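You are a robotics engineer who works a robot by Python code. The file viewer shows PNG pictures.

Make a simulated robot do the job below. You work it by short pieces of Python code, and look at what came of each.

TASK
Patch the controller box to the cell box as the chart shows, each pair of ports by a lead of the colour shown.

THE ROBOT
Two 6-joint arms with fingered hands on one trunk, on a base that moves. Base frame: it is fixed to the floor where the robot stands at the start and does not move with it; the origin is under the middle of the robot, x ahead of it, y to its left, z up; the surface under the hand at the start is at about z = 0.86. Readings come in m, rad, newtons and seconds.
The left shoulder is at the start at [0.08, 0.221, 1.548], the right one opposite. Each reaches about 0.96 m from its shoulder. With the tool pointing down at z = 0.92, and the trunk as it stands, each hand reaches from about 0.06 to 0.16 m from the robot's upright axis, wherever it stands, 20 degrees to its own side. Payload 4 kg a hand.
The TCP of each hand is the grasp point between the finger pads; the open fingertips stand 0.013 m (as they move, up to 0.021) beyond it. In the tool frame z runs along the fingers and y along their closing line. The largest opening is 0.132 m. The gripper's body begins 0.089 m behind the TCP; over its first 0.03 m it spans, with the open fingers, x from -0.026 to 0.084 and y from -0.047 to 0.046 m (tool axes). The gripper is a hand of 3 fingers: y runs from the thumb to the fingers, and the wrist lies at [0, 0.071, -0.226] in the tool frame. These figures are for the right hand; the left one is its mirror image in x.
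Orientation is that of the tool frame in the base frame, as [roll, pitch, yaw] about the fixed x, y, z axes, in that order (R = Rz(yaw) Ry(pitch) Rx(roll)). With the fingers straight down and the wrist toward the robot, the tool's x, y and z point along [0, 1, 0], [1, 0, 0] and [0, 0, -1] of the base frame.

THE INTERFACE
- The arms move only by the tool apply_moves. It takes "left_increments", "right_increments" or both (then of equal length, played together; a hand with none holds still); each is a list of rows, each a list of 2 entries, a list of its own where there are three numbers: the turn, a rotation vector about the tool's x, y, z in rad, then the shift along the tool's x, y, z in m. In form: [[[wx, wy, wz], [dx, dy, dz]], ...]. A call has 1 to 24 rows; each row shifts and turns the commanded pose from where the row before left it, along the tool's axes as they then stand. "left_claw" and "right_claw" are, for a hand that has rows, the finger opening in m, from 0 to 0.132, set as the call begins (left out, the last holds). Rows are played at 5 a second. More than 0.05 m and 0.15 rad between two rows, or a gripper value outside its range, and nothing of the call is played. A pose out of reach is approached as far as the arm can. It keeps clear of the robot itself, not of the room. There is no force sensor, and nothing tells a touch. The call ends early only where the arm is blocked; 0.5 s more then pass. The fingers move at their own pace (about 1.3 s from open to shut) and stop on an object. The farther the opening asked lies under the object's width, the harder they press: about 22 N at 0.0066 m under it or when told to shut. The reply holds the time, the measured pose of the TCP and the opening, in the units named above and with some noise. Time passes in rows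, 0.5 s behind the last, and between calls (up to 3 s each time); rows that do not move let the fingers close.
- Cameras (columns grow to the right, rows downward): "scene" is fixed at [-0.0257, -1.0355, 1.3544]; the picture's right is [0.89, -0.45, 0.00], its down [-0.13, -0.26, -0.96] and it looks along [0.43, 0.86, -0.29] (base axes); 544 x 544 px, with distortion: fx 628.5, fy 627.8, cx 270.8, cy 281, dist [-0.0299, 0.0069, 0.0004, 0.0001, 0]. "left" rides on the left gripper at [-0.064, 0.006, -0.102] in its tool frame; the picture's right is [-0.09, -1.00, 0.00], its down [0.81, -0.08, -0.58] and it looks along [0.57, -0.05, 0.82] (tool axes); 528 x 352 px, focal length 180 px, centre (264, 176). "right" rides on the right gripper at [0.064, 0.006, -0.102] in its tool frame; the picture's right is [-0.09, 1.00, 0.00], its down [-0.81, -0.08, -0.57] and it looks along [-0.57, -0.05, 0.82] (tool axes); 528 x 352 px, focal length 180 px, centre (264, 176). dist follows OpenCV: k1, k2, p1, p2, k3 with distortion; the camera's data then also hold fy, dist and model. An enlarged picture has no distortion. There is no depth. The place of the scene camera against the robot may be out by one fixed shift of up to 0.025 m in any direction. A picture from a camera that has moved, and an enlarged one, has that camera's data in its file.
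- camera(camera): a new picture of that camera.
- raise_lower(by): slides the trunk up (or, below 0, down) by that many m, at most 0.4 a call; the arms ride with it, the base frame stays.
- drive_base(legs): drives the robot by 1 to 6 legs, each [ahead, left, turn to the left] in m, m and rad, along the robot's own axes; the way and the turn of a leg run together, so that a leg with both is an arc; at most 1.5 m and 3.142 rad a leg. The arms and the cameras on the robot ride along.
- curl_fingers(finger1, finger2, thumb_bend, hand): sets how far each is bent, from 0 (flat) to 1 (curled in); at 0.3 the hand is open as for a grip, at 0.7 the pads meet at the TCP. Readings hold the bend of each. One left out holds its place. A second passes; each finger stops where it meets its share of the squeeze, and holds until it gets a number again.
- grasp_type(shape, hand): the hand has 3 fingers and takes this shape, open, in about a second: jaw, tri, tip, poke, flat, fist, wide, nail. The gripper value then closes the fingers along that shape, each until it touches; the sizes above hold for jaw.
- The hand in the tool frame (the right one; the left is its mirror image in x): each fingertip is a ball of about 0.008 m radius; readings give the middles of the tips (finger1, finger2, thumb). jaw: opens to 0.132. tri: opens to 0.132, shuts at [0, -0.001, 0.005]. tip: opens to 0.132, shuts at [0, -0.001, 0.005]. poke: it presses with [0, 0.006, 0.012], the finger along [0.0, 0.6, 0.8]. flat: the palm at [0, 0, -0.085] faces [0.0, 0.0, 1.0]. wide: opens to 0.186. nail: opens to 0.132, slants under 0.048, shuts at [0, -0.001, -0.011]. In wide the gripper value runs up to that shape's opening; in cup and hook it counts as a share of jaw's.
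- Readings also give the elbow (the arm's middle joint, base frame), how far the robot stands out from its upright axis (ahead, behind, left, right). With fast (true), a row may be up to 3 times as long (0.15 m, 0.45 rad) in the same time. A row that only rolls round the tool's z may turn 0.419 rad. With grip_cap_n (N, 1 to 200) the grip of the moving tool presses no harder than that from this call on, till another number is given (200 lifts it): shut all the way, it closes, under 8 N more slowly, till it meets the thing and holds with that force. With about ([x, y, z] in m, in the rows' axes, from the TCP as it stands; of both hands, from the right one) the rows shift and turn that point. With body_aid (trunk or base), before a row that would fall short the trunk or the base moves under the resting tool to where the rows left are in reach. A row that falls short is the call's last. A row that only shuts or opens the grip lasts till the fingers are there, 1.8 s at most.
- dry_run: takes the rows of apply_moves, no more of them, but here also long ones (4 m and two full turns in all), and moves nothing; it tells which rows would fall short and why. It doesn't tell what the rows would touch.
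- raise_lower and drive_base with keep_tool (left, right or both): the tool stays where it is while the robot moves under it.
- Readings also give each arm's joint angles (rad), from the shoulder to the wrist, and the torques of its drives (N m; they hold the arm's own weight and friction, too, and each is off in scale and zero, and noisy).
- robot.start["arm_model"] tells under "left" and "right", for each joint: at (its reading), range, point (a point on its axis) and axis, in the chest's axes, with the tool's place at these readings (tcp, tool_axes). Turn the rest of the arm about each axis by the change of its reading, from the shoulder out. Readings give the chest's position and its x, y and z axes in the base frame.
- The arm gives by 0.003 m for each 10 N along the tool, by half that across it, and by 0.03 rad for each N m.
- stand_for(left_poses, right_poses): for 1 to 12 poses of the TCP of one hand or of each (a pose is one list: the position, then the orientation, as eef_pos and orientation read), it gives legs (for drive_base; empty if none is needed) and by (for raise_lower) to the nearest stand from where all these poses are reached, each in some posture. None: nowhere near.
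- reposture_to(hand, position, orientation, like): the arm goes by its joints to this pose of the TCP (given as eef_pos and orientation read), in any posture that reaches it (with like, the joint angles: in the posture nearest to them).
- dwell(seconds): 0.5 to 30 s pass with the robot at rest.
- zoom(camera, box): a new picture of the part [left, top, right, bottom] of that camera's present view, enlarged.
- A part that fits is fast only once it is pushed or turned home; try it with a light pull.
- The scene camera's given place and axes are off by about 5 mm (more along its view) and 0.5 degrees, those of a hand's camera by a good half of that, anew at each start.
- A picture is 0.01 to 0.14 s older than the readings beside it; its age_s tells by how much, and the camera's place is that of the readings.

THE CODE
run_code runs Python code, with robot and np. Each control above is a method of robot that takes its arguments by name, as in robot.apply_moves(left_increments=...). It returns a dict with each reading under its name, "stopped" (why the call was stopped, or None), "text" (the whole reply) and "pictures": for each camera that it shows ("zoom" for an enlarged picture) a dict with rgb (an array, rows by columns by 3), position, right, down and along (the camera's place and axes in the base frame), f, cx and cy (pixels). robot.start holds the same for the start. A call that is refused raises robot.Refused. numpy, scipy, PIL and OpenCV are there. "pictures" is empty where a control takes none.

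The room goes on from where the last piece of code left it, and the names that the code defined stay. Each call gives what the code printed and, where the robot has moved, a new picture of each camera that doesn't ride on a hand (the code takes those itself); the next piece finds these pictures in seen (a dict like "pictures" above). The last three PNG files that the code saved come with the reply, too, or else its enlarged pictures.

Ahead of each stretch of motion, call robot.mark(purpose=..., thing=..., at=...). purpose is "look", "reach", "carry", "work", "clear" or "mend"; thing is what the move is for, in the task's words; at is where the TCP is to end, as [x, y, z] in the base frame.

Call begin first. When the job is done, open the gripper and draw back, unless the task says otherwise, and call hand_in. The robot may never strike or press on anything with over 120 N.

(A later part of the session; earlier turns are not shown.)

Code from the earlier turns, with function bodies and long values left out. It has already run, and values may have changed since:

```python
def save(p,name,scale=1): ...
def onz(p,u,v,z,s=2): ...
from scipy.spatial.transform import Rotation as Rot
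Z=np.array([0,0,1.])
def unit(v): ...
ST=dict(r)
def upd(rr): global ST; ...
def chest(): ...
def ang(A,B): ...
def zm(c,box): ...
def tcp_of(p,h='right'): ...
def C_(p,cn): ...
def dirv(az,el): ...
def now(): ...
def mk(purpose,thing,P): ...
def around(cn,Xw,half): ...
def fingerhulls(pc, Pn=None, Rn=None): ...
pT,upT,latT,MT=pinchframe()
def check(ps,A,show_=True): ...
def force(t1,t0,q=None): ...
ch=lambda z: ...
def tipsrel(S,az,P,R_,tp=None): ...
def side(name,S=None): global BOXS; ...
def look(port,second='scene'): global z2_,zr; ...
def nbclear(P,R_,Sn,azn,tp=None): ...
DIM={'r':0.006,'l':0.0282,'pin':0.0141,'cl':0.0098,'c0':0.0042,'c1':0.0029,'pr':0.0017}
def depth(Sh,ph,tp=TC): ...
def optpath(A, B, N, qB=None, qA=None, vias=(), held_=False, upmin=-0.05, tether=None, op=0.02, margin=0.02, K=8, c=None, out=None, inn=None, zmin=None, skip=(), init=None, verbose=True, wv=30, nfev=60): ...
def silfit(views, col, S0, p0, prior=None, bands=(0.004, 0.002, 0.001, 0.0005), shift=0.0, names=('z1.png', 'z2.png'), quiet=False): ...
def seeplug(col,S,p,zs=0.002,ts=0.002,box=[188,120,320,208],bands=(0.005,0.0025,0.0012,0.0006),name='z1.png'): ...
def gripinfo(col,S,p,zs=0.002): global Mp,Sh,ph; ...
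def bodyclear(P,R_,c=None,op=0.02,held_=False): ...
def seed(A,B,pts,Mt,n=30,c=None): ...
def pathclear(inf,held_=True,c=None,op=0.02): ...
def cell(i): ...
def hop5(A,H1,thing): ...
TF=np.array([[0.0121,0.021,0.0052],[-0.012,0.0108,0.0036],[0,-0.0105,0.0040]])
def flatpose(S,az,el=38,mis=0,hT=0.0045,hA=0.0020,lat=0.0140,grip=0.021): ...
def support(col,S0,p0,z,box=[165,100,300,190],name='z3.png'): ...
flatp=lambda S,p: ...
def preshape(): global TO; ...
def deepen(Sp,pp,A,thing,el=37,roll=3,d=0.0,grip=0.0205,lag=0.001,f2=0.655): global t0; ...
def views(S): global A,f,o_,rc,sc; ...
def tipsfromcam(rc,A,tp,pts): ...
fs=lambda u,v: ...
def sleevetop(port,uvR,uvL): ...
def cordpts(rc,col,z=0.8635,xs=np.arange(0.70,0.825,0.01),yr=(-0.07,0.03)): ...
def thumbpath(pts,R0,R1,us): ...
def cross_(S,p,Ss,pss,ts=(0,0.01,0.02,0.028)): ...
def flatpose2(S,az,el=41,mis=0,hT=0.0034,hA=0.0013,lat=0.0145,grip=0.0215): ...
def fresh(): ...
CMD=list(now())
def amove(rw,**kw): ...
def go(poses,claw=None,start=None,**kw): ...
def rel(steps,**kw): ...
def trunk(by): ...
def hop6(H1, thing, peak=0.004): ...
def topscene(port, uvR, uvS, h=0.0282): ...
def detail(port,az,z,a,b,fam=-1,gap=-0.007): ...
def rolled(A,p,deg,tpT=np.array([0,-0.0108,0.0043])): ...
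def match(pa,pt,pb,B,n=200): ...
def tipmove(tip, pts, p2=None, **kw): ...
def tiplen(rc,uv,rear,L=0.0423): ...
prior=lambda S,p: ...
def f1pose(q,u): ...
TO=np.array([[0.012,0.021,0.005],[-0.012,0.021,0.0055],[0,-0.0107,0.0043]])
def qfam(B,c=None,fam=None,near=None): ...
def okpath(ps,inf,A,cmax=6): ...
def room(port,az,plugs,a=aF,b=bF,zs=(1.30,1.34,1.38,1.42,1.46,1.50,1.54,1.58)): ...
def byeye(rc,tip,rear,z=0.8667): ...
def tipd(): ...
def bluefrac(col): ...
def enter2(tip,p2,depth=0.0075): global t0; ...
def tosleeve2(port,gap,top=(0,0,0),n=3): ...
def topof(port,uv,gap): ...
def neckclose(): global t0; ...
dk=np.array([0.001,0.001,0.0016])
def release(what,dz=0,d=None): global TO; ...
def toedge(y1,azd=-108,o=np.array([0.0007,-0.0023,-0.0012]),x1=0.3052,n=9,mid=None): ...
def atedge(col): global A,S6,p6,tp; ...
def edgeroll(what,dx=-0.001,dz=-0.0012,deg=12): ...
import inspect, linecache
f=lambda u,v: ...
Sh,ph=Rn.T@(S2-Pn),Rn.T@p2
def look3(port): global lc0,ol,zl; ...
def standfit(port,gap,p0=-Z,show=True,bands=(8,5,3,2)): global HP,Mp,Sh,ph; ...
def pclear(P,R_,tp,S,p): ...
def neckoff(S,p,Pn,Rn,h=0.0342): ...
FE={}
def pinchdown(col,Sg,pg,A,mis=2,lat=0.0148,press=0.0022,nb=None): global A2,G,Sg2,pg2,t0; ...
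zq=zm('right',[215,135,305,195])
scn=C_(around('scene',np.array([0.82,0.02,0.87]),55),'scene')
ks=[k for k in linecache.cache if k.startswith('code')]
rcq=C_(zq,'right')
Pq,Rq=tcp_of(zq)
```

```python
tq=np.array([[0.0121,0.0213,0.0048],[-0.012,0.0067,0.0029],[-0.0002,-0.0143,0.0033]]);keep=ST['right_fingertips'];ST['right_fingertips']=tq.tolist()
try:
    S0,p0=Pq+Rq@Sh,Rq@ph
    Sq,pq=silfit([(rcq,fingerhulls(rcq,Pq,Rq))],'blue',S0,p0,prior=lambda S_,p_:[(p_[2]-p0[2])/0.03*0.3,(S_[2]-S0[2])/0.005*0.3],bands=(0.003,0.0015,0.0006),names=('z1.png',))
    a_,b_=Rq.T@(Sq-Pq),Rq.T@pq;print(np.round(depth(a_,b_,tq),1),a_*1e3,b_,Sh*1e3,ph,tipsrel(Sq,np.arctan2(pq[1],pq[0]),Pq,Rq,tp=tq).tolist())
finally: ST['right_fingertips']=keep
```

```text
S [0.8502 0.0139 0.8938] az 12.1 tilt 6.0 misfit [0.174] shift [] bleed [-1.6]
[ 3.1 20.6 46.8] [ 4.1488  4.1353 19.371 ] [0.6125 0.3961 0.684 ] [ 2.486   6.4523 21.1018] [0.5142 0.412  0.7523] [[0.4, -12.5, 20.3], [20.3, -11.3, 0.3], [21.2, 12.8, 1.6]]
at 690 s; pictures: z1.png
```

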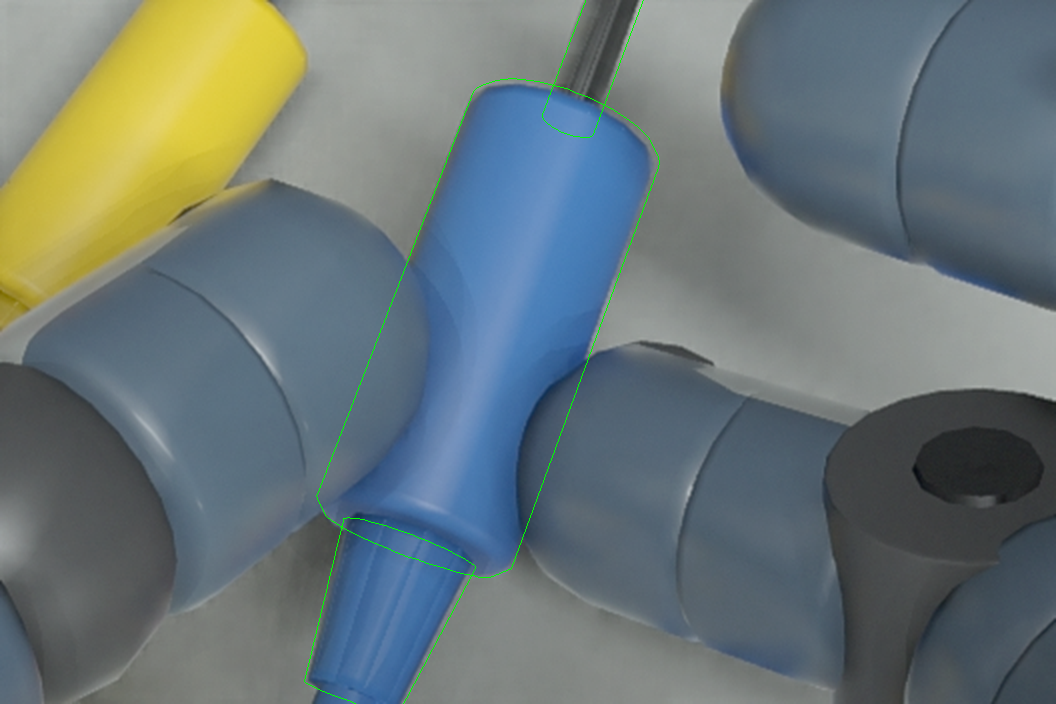

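```python
for nm,t_,r_ in[('b2',(736,547),(555,586)),('y1',(663,509),(479,541))]:
    S_,p_,L=byeye(scn,t_,r_,0.865);print(nm,np.round(S_+dk-[0,0.0013,0],4),round(np.degrees(np.arctan2(p_[1],p_[0])),1),round(L,4))
    if nm=='b2': Sb2,azb=S_+dk-[0,0.0013,0],np.arctan2(p_[1],p_[0])+0.035
Sb2[2]=0.8667;G=flatpose(Sb2,azb,41,2,hT=0.0036,hA=0.0022,lat=0.0148,grip=0.0215);print(nbclear(*G,*FE['y1'],tp=[[0.012,0.021,0.005],[-0.012,0.021,0.0055],[0,-0.0107,0.0043]]),bodyclear(*G))
for x in(0.75,0.77):
  for az in(25,35,45):
    p=dirv(np.radians(az),0);G2=flatpose(np.array([x,0.037,0.8667])+p*0.025,np.radians(az),41,2,hT=0.0036,hA=0.0022,lat=0.0148,grip=0.0215);print(x,az,bodyclear(*G2))
A=tuple(CMD);B=(G[0]+[0,0.001,0.018],G[1]);qB=qfam(B);cc=chest()
V=[[0.575,0.12,1.05],[0.72,-0.01,1.0]]
Q0=seed(A,B,[([0.545,0.23,1.02],0.05),(V[0],0.3),(V[1],0.7)],MT,c=cc)
ps,inf=optpath(A,B,15,init=Q0,qB=qB,out=(Z,0.025),inn=(-Z,0.02),margin=0.035,wlim=0.24,qlim=0.3)
print(np.round([p+R_@MT for p,R_ in ps],3).tolist());pathclear(inf,False);ok=okpath(ps,inf,A)
```

```text
b2 [0.8535 0.0081 0.8666] 2.3 0.0528
y1 [0.8554 0.0377 0.8666] -1.7 0.0514
[35.1, -3.0] ([0.05, 0.71, 0.0, 0.81, 0.77, -1.27, 0.48], 0.74, {'table': 0})
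0.75 25 ([0.07, 0.55, 0.0, 1.08, 0.79, -1.62, 0.29], 0.39, {'table': 0, 'chart': 38})
0.75 35 ([0.09, 0.65, 0.0, 0.92, 0.78, -1.71, 0.11], 0.29, {'table': 0})
0.75 45 ([0.11, 0.77, 0.0, 0.69, 0.74, -1.77, -0.1], 0.24, {'table': 0})
0.77 25 ([0.07, 0.63, 0.0, 0.95, 0.79, -1.58, 0.26], 0.43, {'table': 0})
0.77 35 ([0.09, 0.74, 0.0, 0.76, 0.78, -1.66, 0.06], 0.35, {'table': 0})
0.77 45 ([0.1, 0.93, 0.0, 0.39, 0.72, -1.66, -0.2], 0.35, {'table': 0})
{'cost': 0.79, 'pen': {'len': 0.13, 'rot': 0.1, 'q': 0.07, 'acc': 0.31, 'qacc': 0.13, 'out': 0.03}, 'clear': {'chart': 0.034, 'cables': 0.025}, 'wmax': 0.135, 'vmax': 0.041}
[[0.544, 0.25, 0.982], [0.55, 0.244, 1.0], [0.564, 0.227, 1.01], [0.583, 0.203, 1.017], [0.605, 0.175, 1.021], [0.63, 0.145, 1.02], [0.657, 0.113, 1.016], [0.685, 0.083, 1.009], [0.714, 0.057, 0.999], [0.743, 0.036, 0.985], [0.771, 0.023, 0.967], [0.796, 0.015, 0.948], [0.815, 0.011, 0.929], [0.828, 0.009, 0.903], [0.831, 0.009, 0.885]]
table [83, 97, 99, 99, 99, 99, 99, 99, 99, 99, 99, 96, 79, 62, 38, 19]
cell [23, 38, 58, 70, 79, 86, 87, 93, 99, 99, 99, 99, 99, 99, 99, 99]
cables [6, 14, 25, 29, 38, 57, 80, 99, 99, 99, 99, 99, 99, 99, 99, 99]
right 15 rows; far: [] min margin 0.15 max step 0.17 end q [ 0.05  0.7   0.    0.88  0.76 -1.31  0.53]
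right clear {'table': (0.018, 14, 2), 'back': (0.047, 14, 0), 'left': (0.239, 0, 2), 'cell': (0.037, 0, 0), 'ctrl': (0.066, 0, 2), 'chart': (0.035, 8, 2)}
every row is in reach
at 690 s; pictures: scene
```

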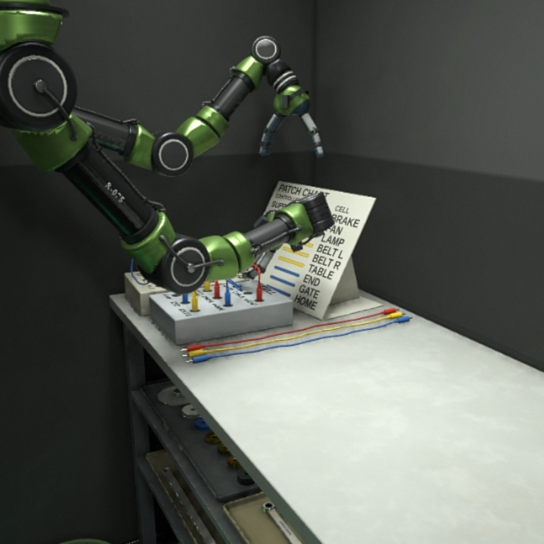

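```python
mk('mend','third blue lead, far plug that slipped',G[0]);preshape();go(ps,fast=True,grip_cap_n=15)
```

```text
[[0.0121, 0.0213, 0.0048], [-0.0121, 0.0191, 0.0055], [-0.0005, -0.0114, 0.0046]]
t 694.6 err [-0.6 -2.2 -0.4] to CMD [-0.6 -2.2 -0.4] [ 0.002 -0.005  0.003] cz 1.3605
at 695 s; pictures: scene
```

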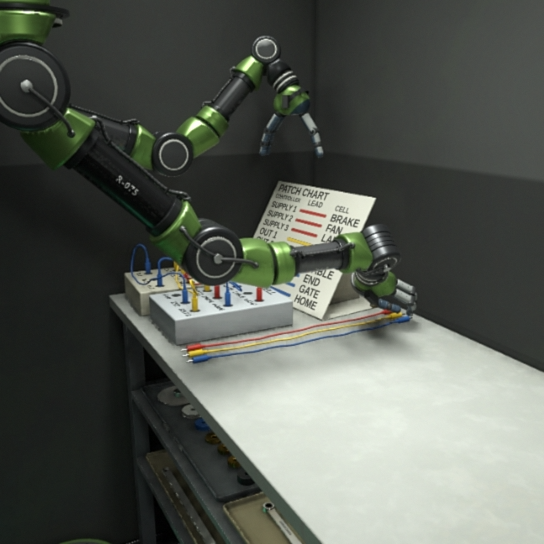

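```python
z_=zm('right',[130,100,360,253]);rc=C_(z_,'right');save(z_,'z3.png',2)
Sg,pg,A=seeplug('blue',Sb2,dirv(azb,0),zs=0.00005);azg=np.arctan2(pg[1],pg[0]);print(tipsrel(Sg,azg,*A).tolist(),(A[0]-CMD[0])*1e3)
Sy,py=support('yellow',FE['y1'][0],dirv(0,0),Sg[2],box=[150,105,285,195],name='z2.png');FE['y1']=(Sy,np.arctan2(py[1],py[0]))
for dl in(0,-0.002,-0.004,-0.006):
    G=flatpose(Sg+[0,dl,0],azg,41,2,hT=0.0036,hA=0.0022,lat=0.0143,grip=0.0215);print(dl,[nbclear(G[0]+Z*h,G[1],*FE['y1'])[1] for h in(0,0.003,0.006,0.009)])
```

```text
S [0.8533 0.0095 0.8668] az 3.3 tilt 0.1 misfit [0.124] shift [] bleed [-0.6]
[[2.9, -8.9, 38.1], [16.2, -18.7, 20.2], [22.3, 13.4, 19.2]] [ 0.4987 -1.3191 -1.6438]
S [0.855  0.0387 0.8667] az 0.1 tilt 0.0 misfit [0.095] shift [] bleed [0.5]
0 [-3.7, -1.4, 0.8, 2.9]
-0.002 [-2.4, -0.3, 2.2, 4.2]
-0.004 [-0.9, 1.0, 3.3, 5.5]
-0.006 [0.6, 2.4, 4.5, 6.8]
at 695 s; pictures: z3.png, z1.png, z2.png
```

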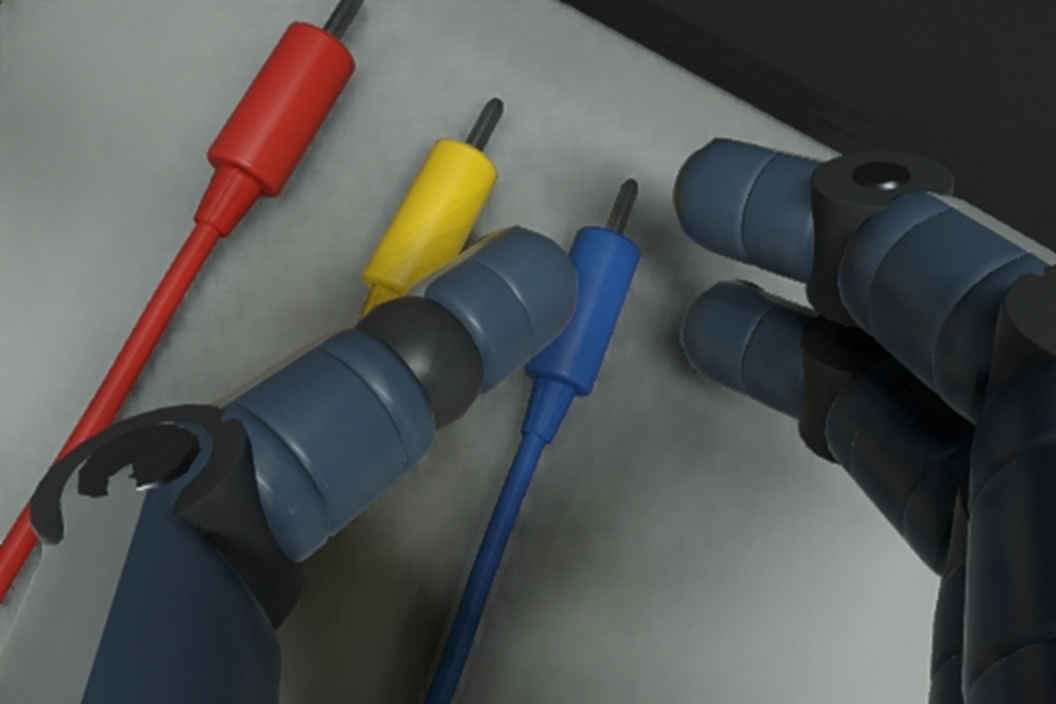

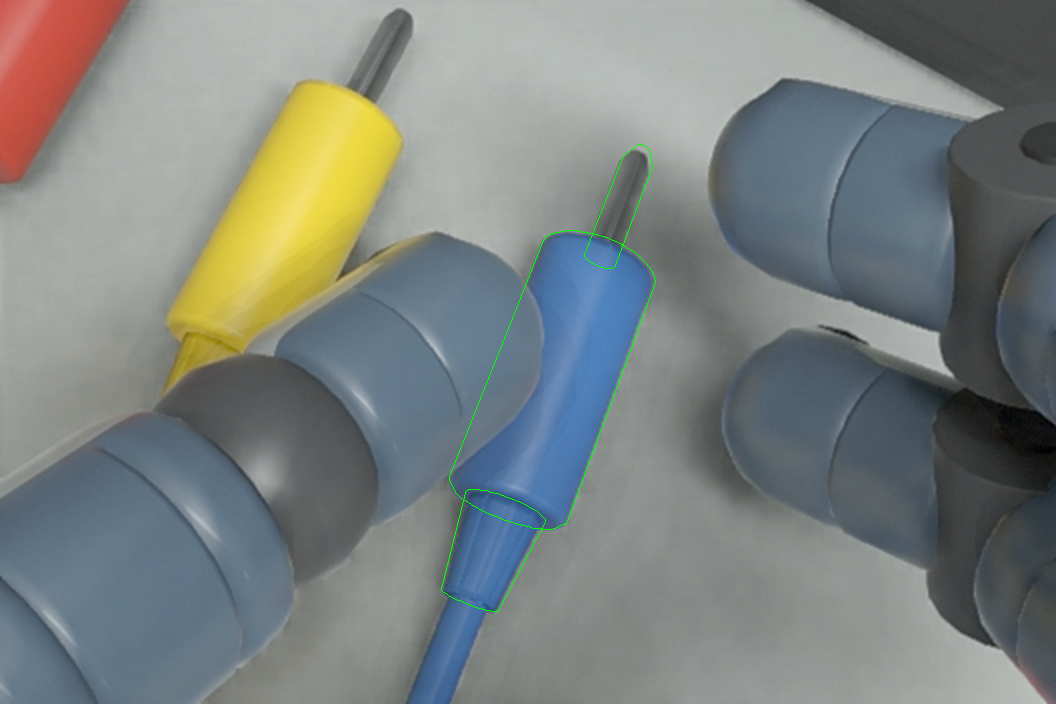

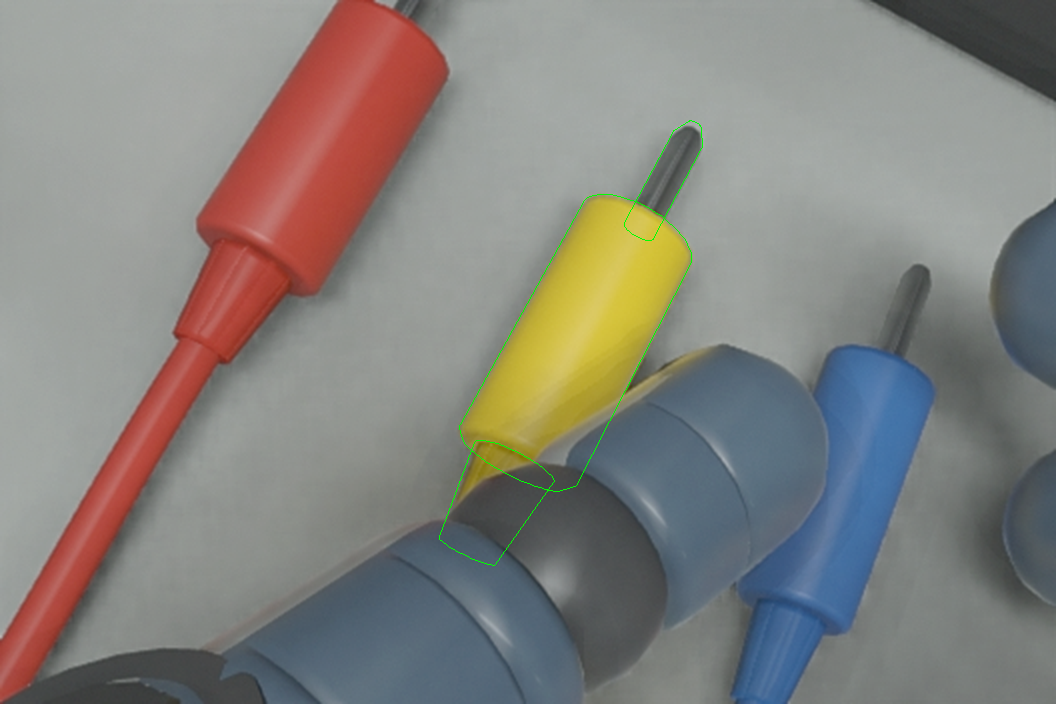

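```python
G0=flatpose(Sg,azg,41,2,hT=0.0036,hA=0.0022,lat=0.0143,grip=0.0215);azf=np.radians(10);Sf=Sg-pg*0.0215+[0,-0.0062,0]+dirv(azf,0)*0.0215
G=flatpose(Sf,azf,41,2,hT=0.0036,hA=0.0022,lat=0.0143,grip=0.0215);T0_,T1_=G0[0]+G0[1]@TF[2],G[0]+G[1]@TF[2];print(T0_,T1_,nbclear(*G,*FE['y1']))
pts=[T0_+Z*0.011,T0_+Z*0.0065,T0_*0.6+T1_*0.4+Z*0.0038,T1_+[0,-0.0008,0.002],T1_+[0,-0.0006,0],T1_-Z*0.003]
TOk=TO.copy();TO=np.array(TF);ps=thumbpath(pts,A[1],G[1],[0.2,0.4,0.7,1,1,1]);TO=TOk;print([nbclear(*q,*FE['y1'])[1] for q in ps])
t0=ST['right_joint torques'];go(ps,start=A);print(force(ST['right_joint torques'],t0),ST['right_fingertips'])
Sg2,pg2,A2=seeplug('blue',Sf,dirv(azf,0),zs=0.00005);tr=tipsrel(Sg2,np.arctan2(pg2[1],pg2[0]),*A2,tp=ST['right_fingertips']);print(tr.tolist(),(A2[0]-G[0])*1e3)
```

```text
[0.8306 0.0225 0.8703] [0.8289 0.016  0.8703] [39.2, 3.1]
[4.5, 1.4, 1.9, 5.0, 3.5, 1.2]
t 696.5 err [0.5 0.5 2.5] to CMD [ 1.1 -0.8  0.8] [ 0.002 -0.008 -0.005] cz 1.3606
[-1.0634 -0.9507 -2.6096] [[0.0121, 0.0213, 0.0048], [-0.012, 0.0203, 0.0045], [-0.0003, -0.0096, 0.0038]]
S [0.8521 0.0026 0.8667] az 2.3 tilt -0.0 misfit [0.113] shift [] bleed [-0.5]
[[1.7, -4.2, 20.0], [13.8, -16.6, 3.3], [23.0, 14.2, 2.3]] [-0.0768  0.7473 -1.8154]
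at 696 s; pictures: scene, z1.png
```

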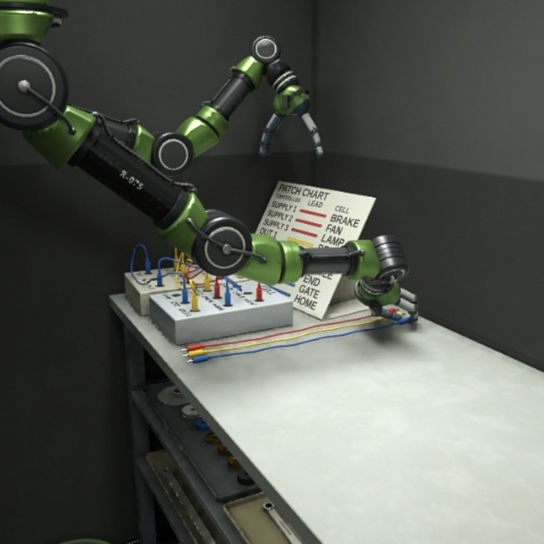

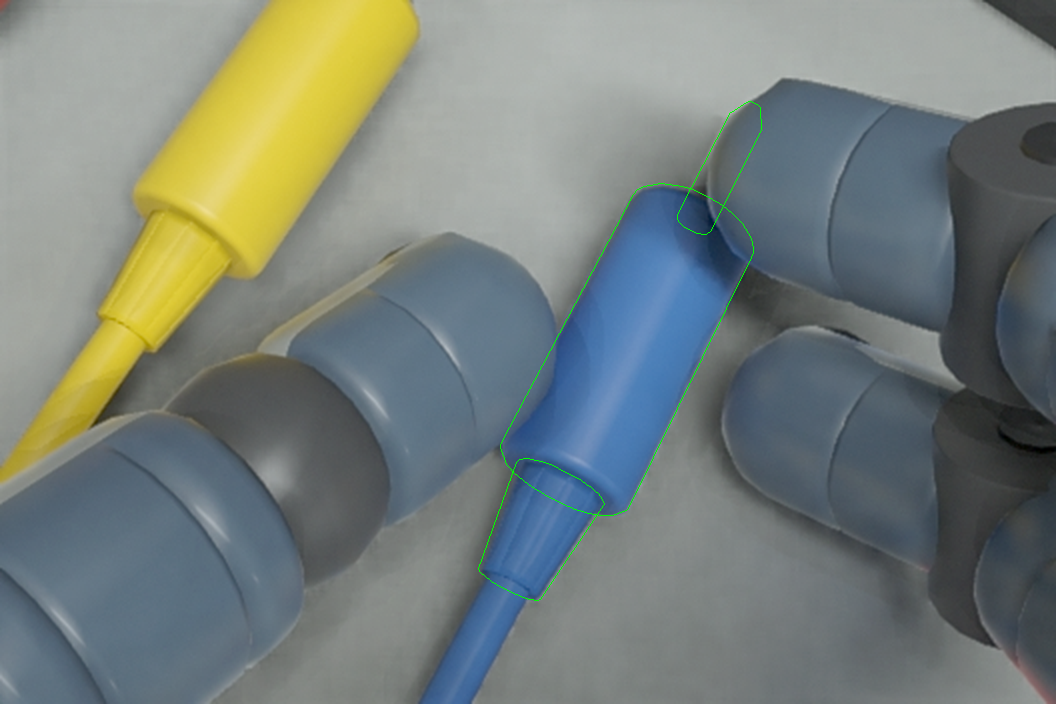

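```python
P,R_=CMD;Tt=P+R_@TF[2];R1=Rot.from_rotvec(-Z*np.radians(6)).as_matrix()@R_;Rh=Rot.from_rotvec(-Z*np.radians(3)).as_matrix()@R_
go([(Tt-Rh@TF[2]+[0.0003,-0.0003,0],Rh),(Tt-R1@TF[2]+[0.0006,-0.0006,-0.0012],R1)]);print(force(ST['right_joint torques'],t0))
Sg2,pg2,A2=seeplug('blue',Sg2,pg2,zs=0.00005);tr=tipsrel(Sg2,np.arctan2(pg2[1],pg2[0]),*A2,tp=ST['right_fingertips']);print(tr.tolist())
if 19<tr[2,0]<25 and tr[1,2]<5: r=upd(robot.curl_fingers(finger2=0.73,hand='right'));print(r['right_bend'],r['right_fingertips'])
```

```text
t 697.6 err [ 0.  -2.4  3.9] to CMD [ 0.  -2.4  3.9] [ 0.005 -0.009  0.003] cz 1.3606
[ 0.6888  0.4544 -4.4633]
S [0.8547 0.0034 0.8667] az 2.3 tilt -0.0 misfit [0.092] shift [] bleed [-0.]
[[3.6, -7.1, 22.1], [16.8, -18.2, 5.2], [23.7, 14.5, 3.9]]
at 698 s; pictures: scene, z1.png
```

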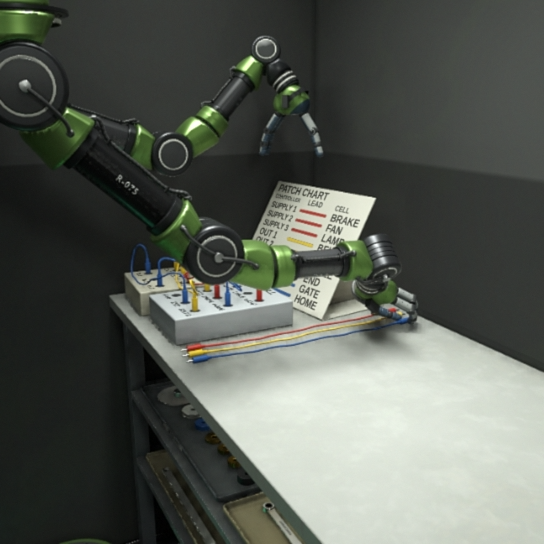

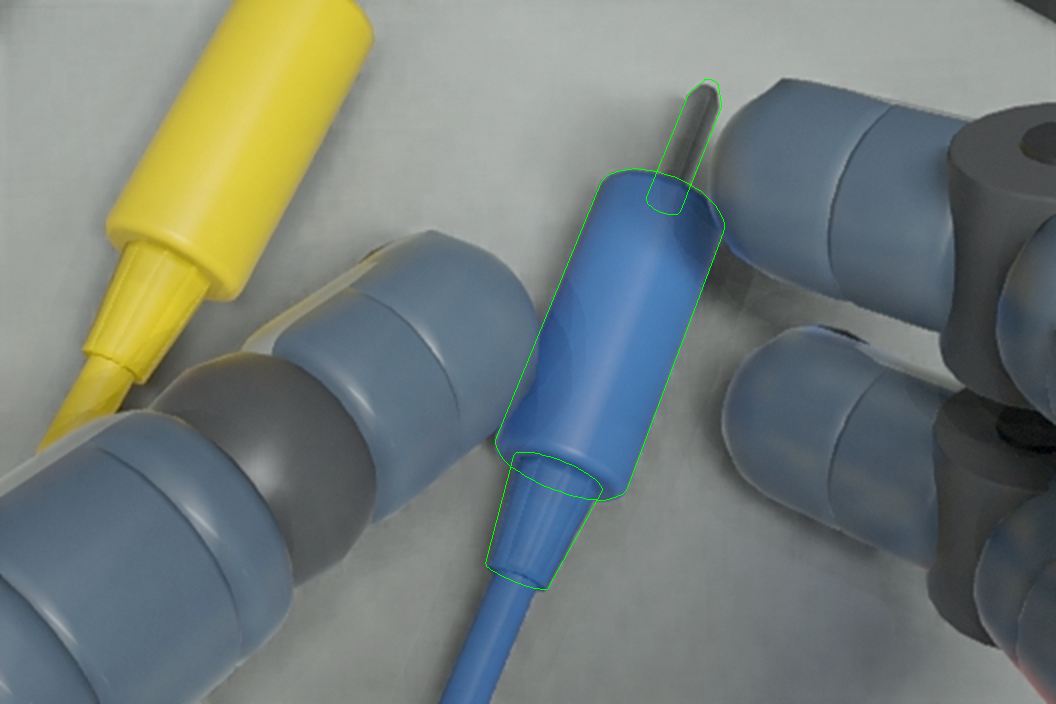

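```python
Sg3,pg3,A3=gripinfo('blue',Sg2,pg2,zs=0.00005);tp=np.array(ST['right_fingertips']);print(tipsrel(Sg3,np.arctan2(pg3[1],pg3[0]),*A3,tp=tp).tolist(),force(ST['right_joint torques'],t0),(A3[0]-CMD[0])*1e3)
z_=zm('right',[40,130,370,350]);rc=C_(z_,'right');save(z_,'z3.png',2);scn=C_(around('scene',np.array([0.79,0.03,0.87]),50),'scene');save(scn,'z2.png',2)
```

```text
S [0.8547 0.0034 0.8668] az 2.3 tilt 0.0 misfit [0.092] shift [] bleed [-0.]
tips [[0.0121, 0.0213, 0.0048], [-0.012, 0.0203, 0.0045], [-0.0004, -0.011, 0.0038]] d,grip,angle [ 4.5 20.2 41.1] axial A-T -6.8 tip distance 33.4
[[3.6, -7.1, 22.0], [16.8, -18.2, 5.2], [23.7, 14.5, 3.9]] [ 0.6888  0.4544 -4.4633] [ 2.6138 -0.0631  2.8398]
at 698 s; pictures: z1.png, z3.png, z2.png
```

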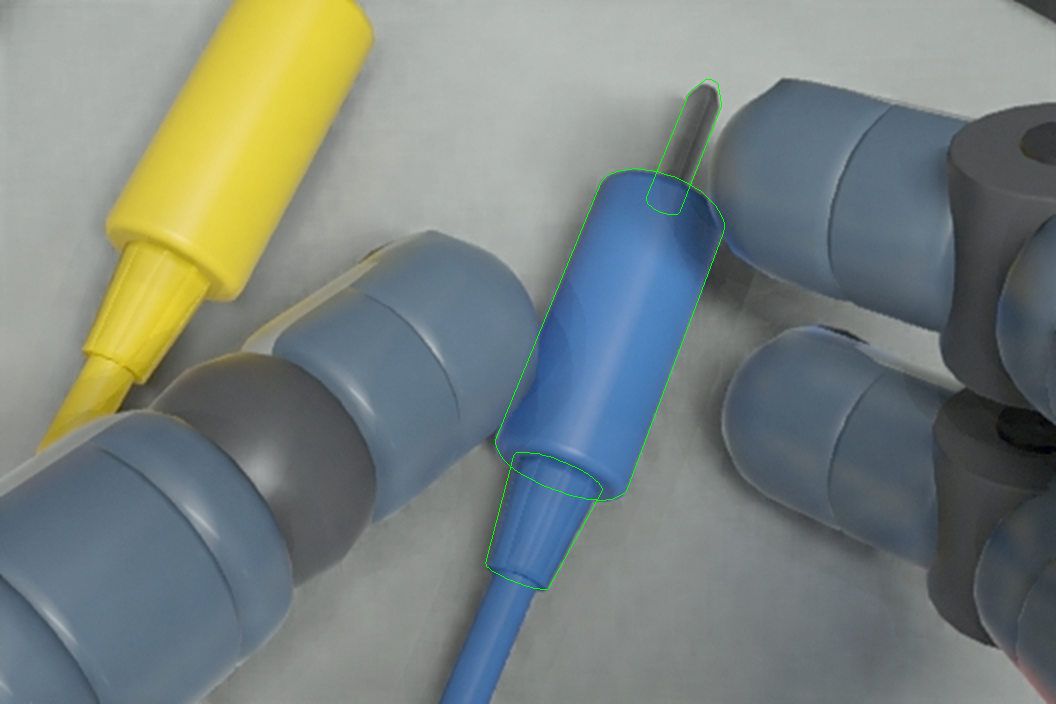

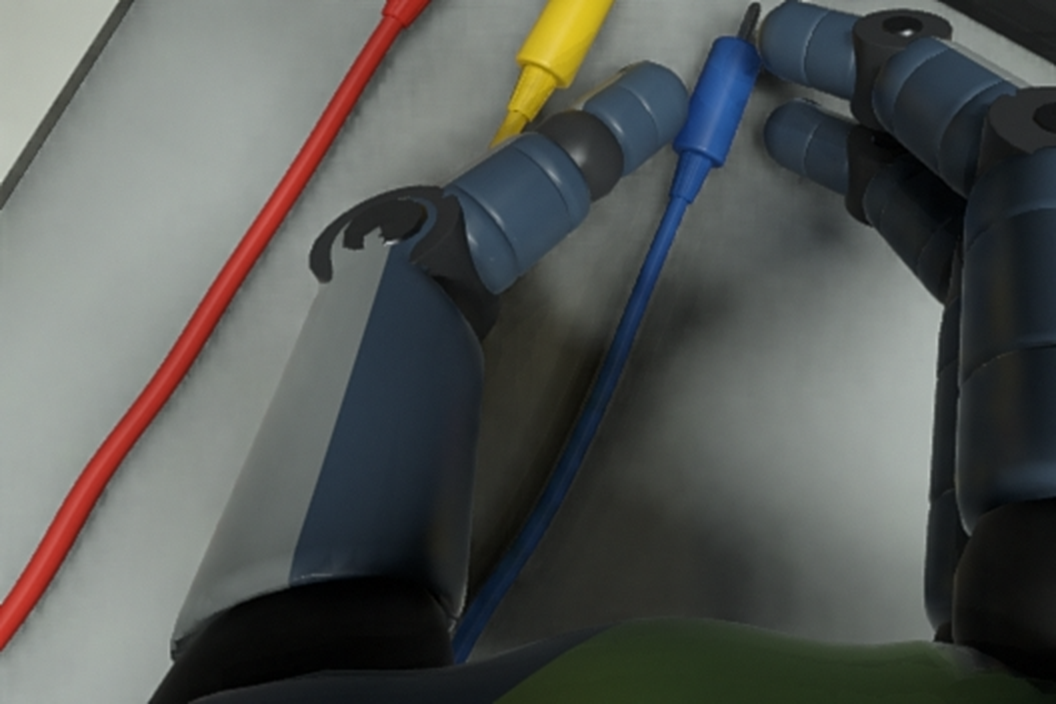

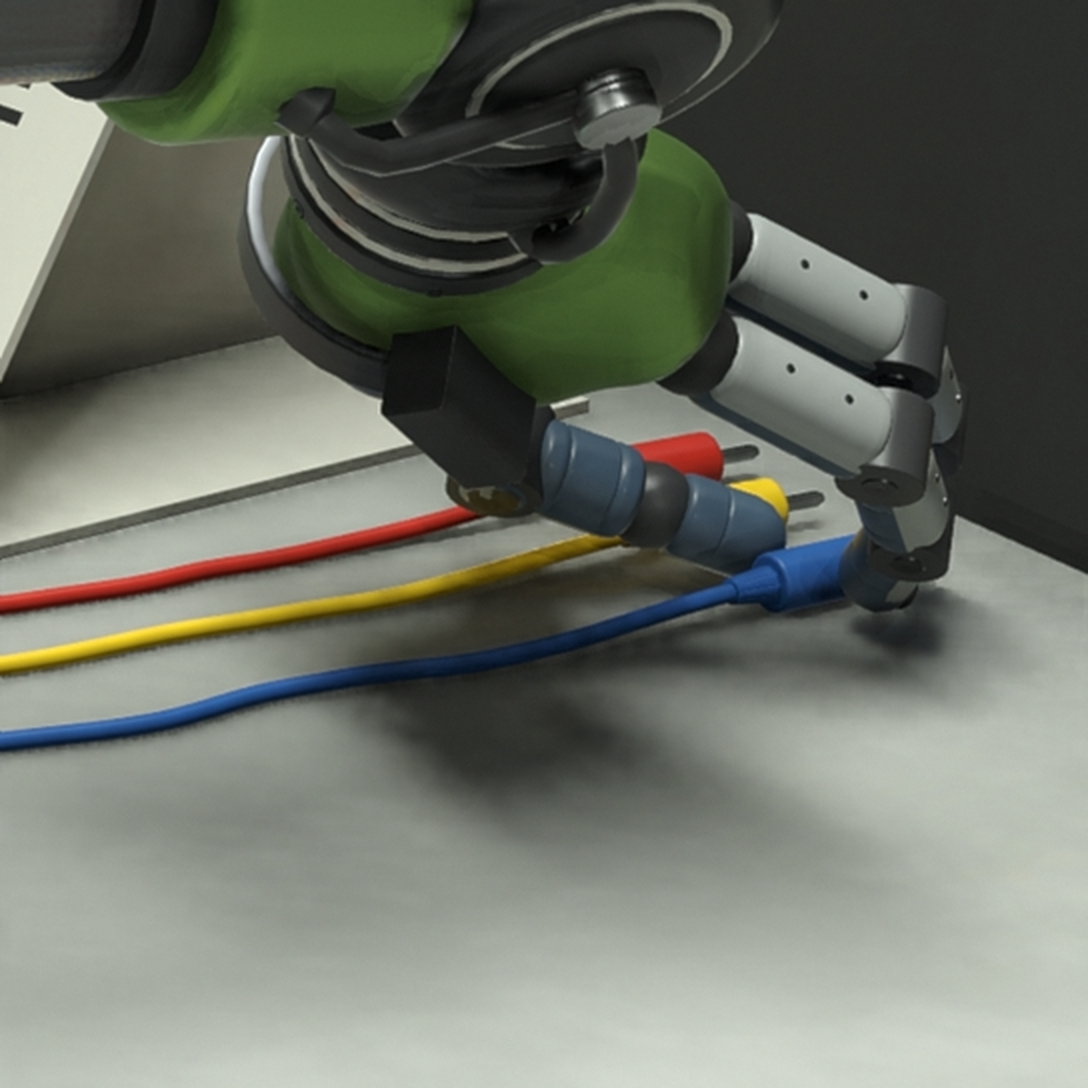

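```python
r=upd(robot.curl_fingers(finger2=0.73,hand='right'));print(r['right_bend'],r['right_fingertips'])
```

```text
[0.62, 0.7, 0.68] [[0.0121, 0.0213, 0.0048], [-0.012, 0.0099, 0.0051], [0.0001, -0.0121, 0.0044]]
at 699 s; pictures: scene
```

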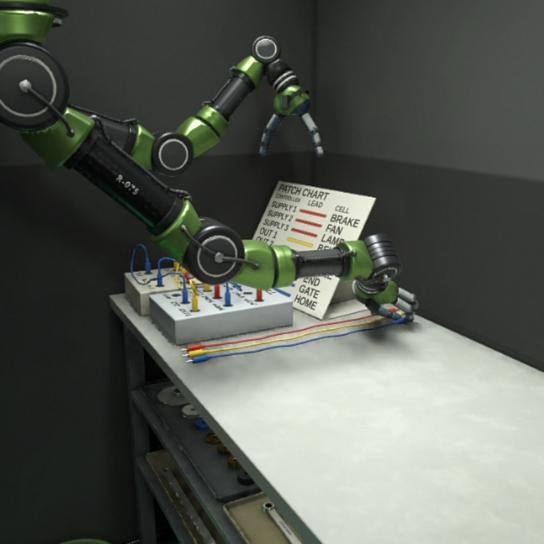

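```python
Sg3,pg3,A3=gripinfo('blue',Sg2,pg2,zs=0.00005);tp=np.array(ST['right_fingertips']);print(tipsrel(Sg3,np.arctan2(pg3[1],pg3[0]),*A3,tp=tp).tolist(),force(ST['right_joint torques'],t0),(A3[0]-CMD[0])*1e3)
Sy,py=support('yellow',FE['y1'][0],dirv(0,0),Sg3[2],box=[170,105,290,185],name='z2.png')
ty=onz(scn,823,497,0.865);off=Sy+py*DIM['pin']-ty;print('scene->hand',off*1e3)
cy=np.array([onz(scn,*q,z)+off*[1,1,0] for q,z in zip([(600,542),(520,565),(440,587),(350,603),(260,617),(170,632),(80,652),(0,666)],(0.8645,0.8632,0.862,0.8612,0.861,0.861,0.861,0.861))]);print(np.round(cy,4).tolist())
cr=np.array([onz(scn,*q,z)+off*[1,1,0] for q,z in zip([(470,513),(380,537),(290,556),(200,570),(100,594),(0,604)],(0.8635,0.862,0.8612,0.861,0.861,0.861))]);print(np.round(cr,4).tolist())
```

```text
S [0.8529 0.0021 0.8668] az 0.1 tilt 0.1 misfit [0.096] shift [] bleed [-0.3]
tips [[0.0121, 0.0213, 0.0048], [-0.012, 0.0099, 0.0051], [0.0001, -0.0121, 0.0044]] d,grip,angle [ 2.2 20.4 41.4] axial A-T -3.8 tip distance 25.1
[[1.7, -9.0, 21.8], [18.5, -11.6, 1.3], [22.3, 13.1, 3.2]] [-1.2469  0.868  -4.0965] [ 2.4732 -3.1458  2.5451]
S [0.8555 0.0372 0.8667] az 0.4 tilt -0.0 misfit [0.117] shift [] bleed [0.7]
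scene->hand [ 1.0393 -0.7808  1.7364]
[[0.8116, 0.0369, 0.8645], [0.7907, 0.0359, 0.8632], [0.7703, 0.0353, 0.862], [0.7497, 0.0376, 0.8612], [0.7291, 0.0396, 0.861], [0.7081, 0.0406, 0.861], [0.6858, 0.0391, 0.861], [0.6674, 0.0397, 0.861]]
[[0.8001, 0.0665, 0.8635], [0.777, 0.0662, 0.862], [0.755, 0.0668, 0.8612], [0.7339, 0.0686, 0.861], [0.7077, 0.0659, 0.861], [0.6864, 0.0702, 0.861]]
at 699 s; pictures: z1.png, z2.png
```

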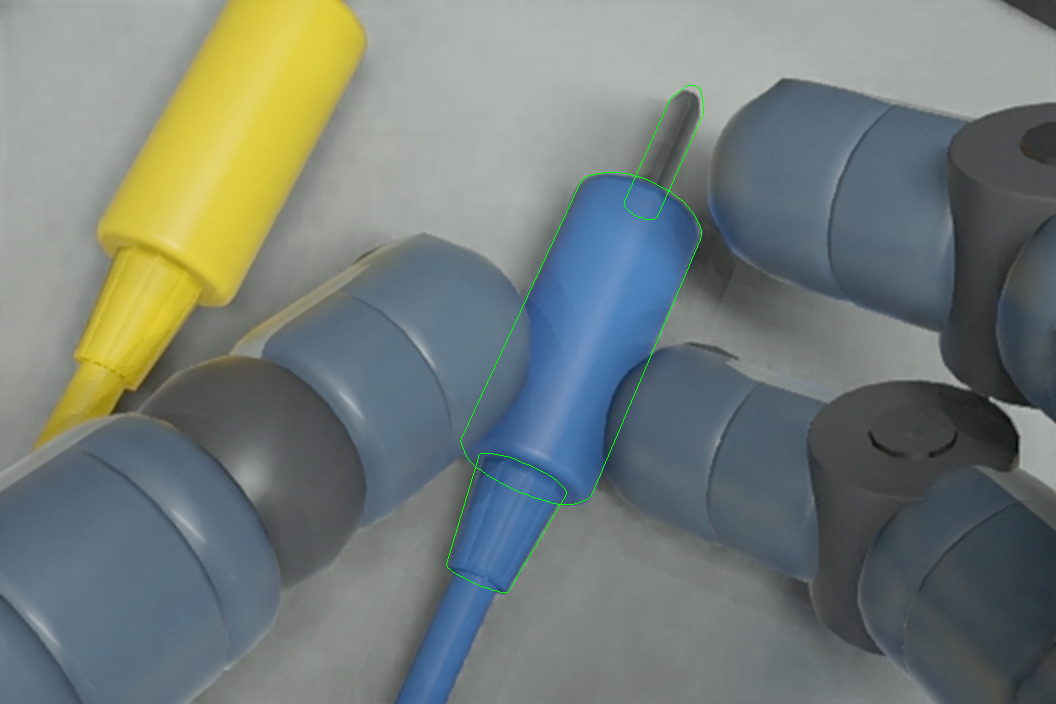

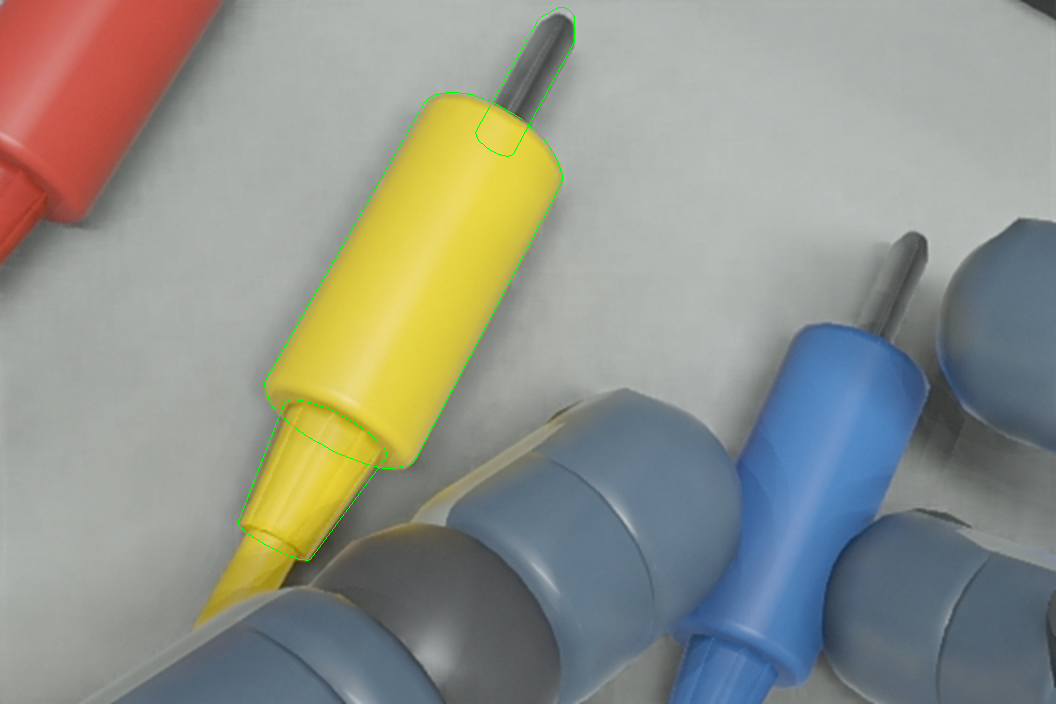

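```python
def hopto(Xc,azd,ax=0.0245,lift=0.010,o=np.array([0.0008,-0.0023,-0.0005]),zl=0.0036,n=7):
    P,R0=CMD;p_=R0@ph;dA=np.radians(azd)-np.arctan2(p_[1],p_[0]);Mt_=Sh-ph*ax;M0=P+R0@Mt_;M1=np.array([Xc[0],Xc[1],0.8667+zl])-o;zt=0.8667+lift-o[2]
    U=[(0.02,0,0.0,0.55),(0.2,0.04,0.15,0.95),(0.5,0.22,0.39,1),(0.8,0.58,0.64,1),(0.96,0.9,0.88,0.95),(1,1,1,None),(1,1,1,-1)];ps=[]
    for ux,uy,ur,uz in U:
        R_=Rot.from_rotvec(Z*dA*ur).as_matrix()@R0;M=M0+(M1-M0)*[ux,uy,0];M[2]=M1[2] if uz==-1 else (M1[2]+zt)/2 if uz is None else M0[2]+(zt-M0[2])*uz
        ps.append((M-R_@Mt_,R_))
    print('turn',np.degrees(dA),max(ang(a[1],b[1]) for a,b in zip([CMD]+ps,ps)),bodyclear(*ps[-1]));return ps
ps=hopto((0.765,np.interp(0.765,cy[::-1,0],cy[::-1,1])),29);print([nbclear(P_+[0.0008,-0.0023,-0.0005],R_,*FE['y1'],tp=tp) for P_,R_ in ps])
if check(ps,tuple(CMD)):
    mk('mend','third blue lead, far plug (onto the yellow cord for a deeper grip)',ps[-1][0]);t0a=t0;go(ps);print(ST['right_fingertips'],tipd())
```

```text
turn 28.93930697493192 0.1262715474894806 ([0.09, 0.7, 0.0, 0.84, 0.78, -1.66, 0.11], 0.34, {'table': 4})
[[34.1, 4.9], [33.6, 9.1], [30.7, 7.7], [18.4, 2.3], [7.8, 3.0], [3.1, 2.8], [1.4, 0.8]]
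right 7 rows; far: [] min margin 0.33 max step 0.11 end q [ 0.09  0.7   0.    0.84  0.78 -1.66  0.11]
right clear {'table': (0.004, 6, 2), 'back': (0.05, 0, 0), 'left': (0.452, 5, 2), 'cell': (0.101, 6, 6), 'ctrl': (0.269, 5, 5), 'chart': (0.049, 6, 8)}
every row is in reach
t 701.0 err [ 1.2 -2.2  0.5] to CMD [ 1.2 -2.2  0.5] [-0.001 -0.004 -0.004] cz 1.3605
[[0.0121, 0.0213, 0.0048], [-0.0126, 0.0091, 0.0042], [0.0004, -0.0103, 0.0027]] 23.401068351680017
at 701 s; pictures: scene
```

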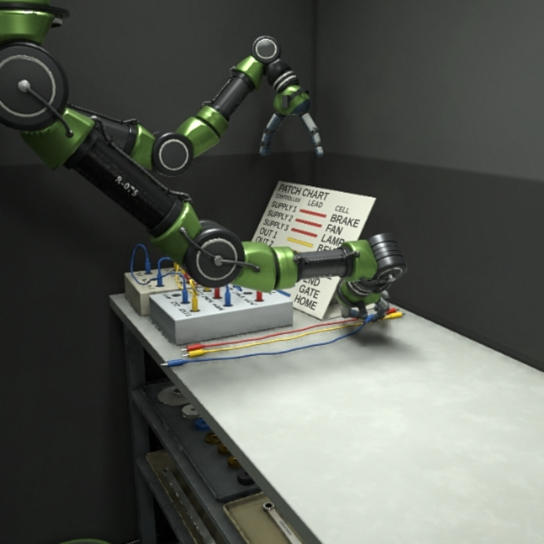

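```python
Pn,Rn=now();S6,p6,A=seeplug('blue',Pn+Rn@Sh,Rn@ph,zs=0.001,ts=0.03,box=[180,110,340,217]);tp=np.array(ST['right_fingertips']);print(np.round(A[0]+tp@A[1].T,4).tolist(),S6-p6*0.0245,(A[0]-CMD[0])*1e3);zA=side('z2.png',S6+[-0.02,-0.01,0.004])
z_=zm('right',[130,100,360,253]);rc=C_(z_,'right');save(z_,'z3.png',2)
```

```text
S [0.7857 0.0502 0.8711] az 34.1 tilt 3.6 misfit [0.113] shift [] bleed [-0.5]
[[0.7901, 0.0402, 0.8919], [0.7753, 0.0292, 0.8714], [0.7619, 0.048, 0.8751]] [0.7655 0.0365 0.8696] [ 1.5615 -1.2338 -0.6637]
at 701 s; pictures: z1.png, z2.png, z3.png
```

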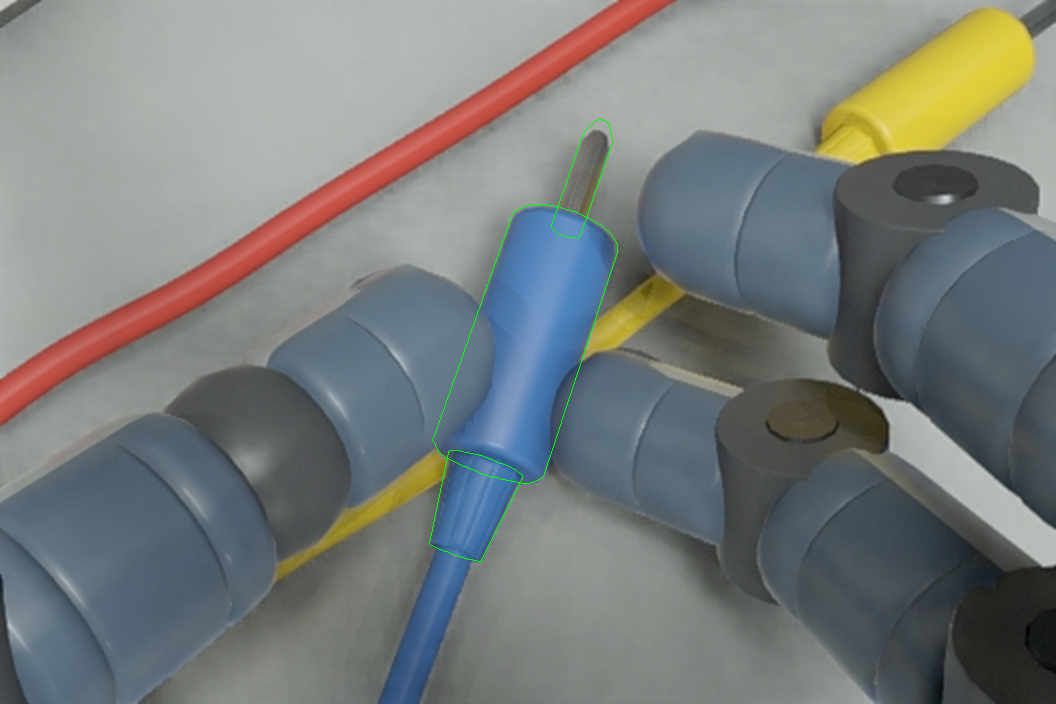

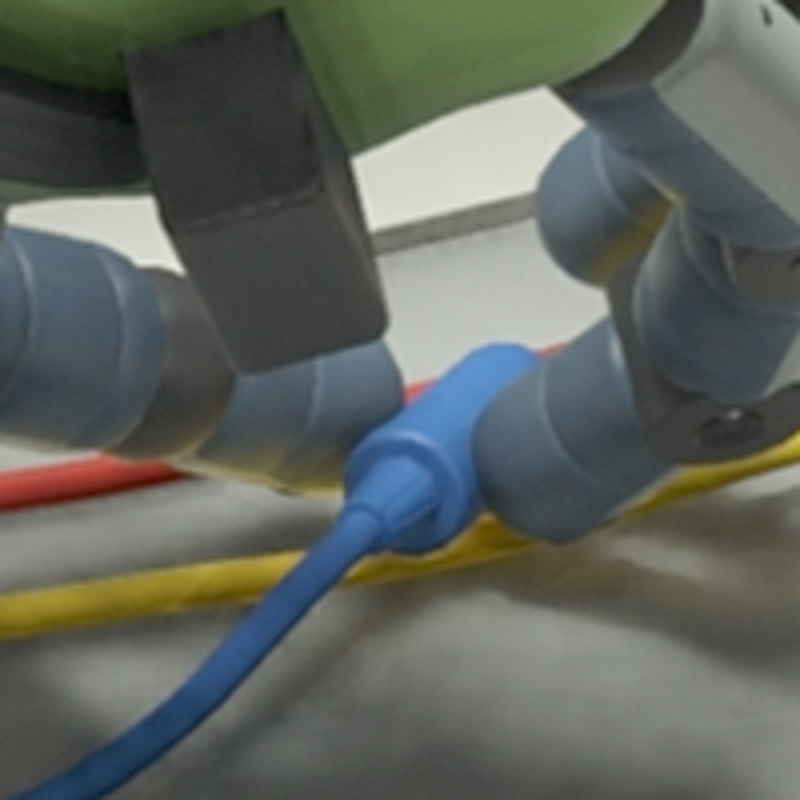

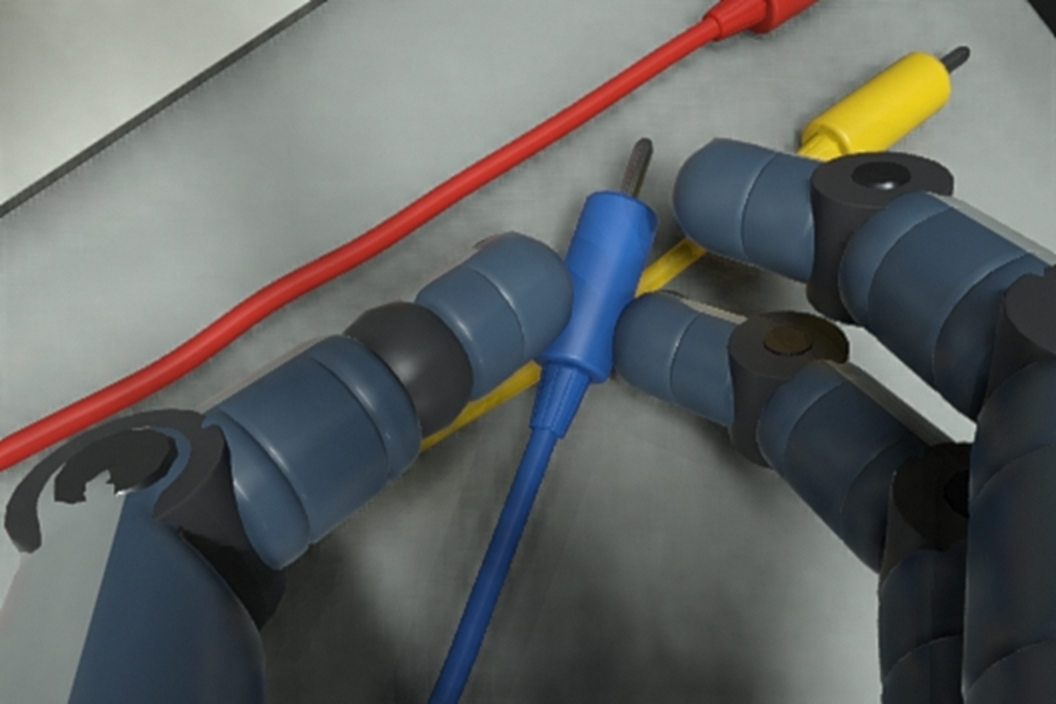

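```python
cy2=np.array([onz(rc,*q,0.8627) for q in[(425,443),(480,408),(535,377),(645,281),(692,250)]]);print(np.round(cy2,4).tolist())
a_,b_=cy2[2],cy2[3];pf=unit(p6*[1,1,0]);sol=np.linalg.solve(np.array([-pf[:2],-(b_-a_)[:2]]).T,(a_-S6)[:2]);print('crossing at axial %.1f'%(sol[0]*1e3),'angle',np.degrees(np.arccos(pf@unit(b_-a_))))
tpw=A[0]+tp@A[1].T;nn=unit(np.cross(Z,b_-a_));print('tips from the cord',(tpw-a_)@nn*1e3,tipsrel(S6,np.arctan2(p6[1],p6[0]),*A,tp=tp).tolist())
scn=C_(around('scene',np.array([0.35,0.0,0.87]),55),'scene');save(scn,'z3.png',2)
```

```text
[[0.7397, 0.0386, 0.8627], [0.7495, 0.0381, 0.8627], [0.7595, 0.037, 0.8627], [0.7847, 0.0392, 0.8627], [0.7954, 0.0389, 0.8627]]
crossing at axial 22.4 angle 29.026191551558732
tips from the cord [ 0.527  -9.1459 10.7387] [[1.9, -10.8, 20.7], [20.4, -11.6, 0.3], [21.0, 11.5, 4.0]]
at 701 s; pictures: z3.png
```

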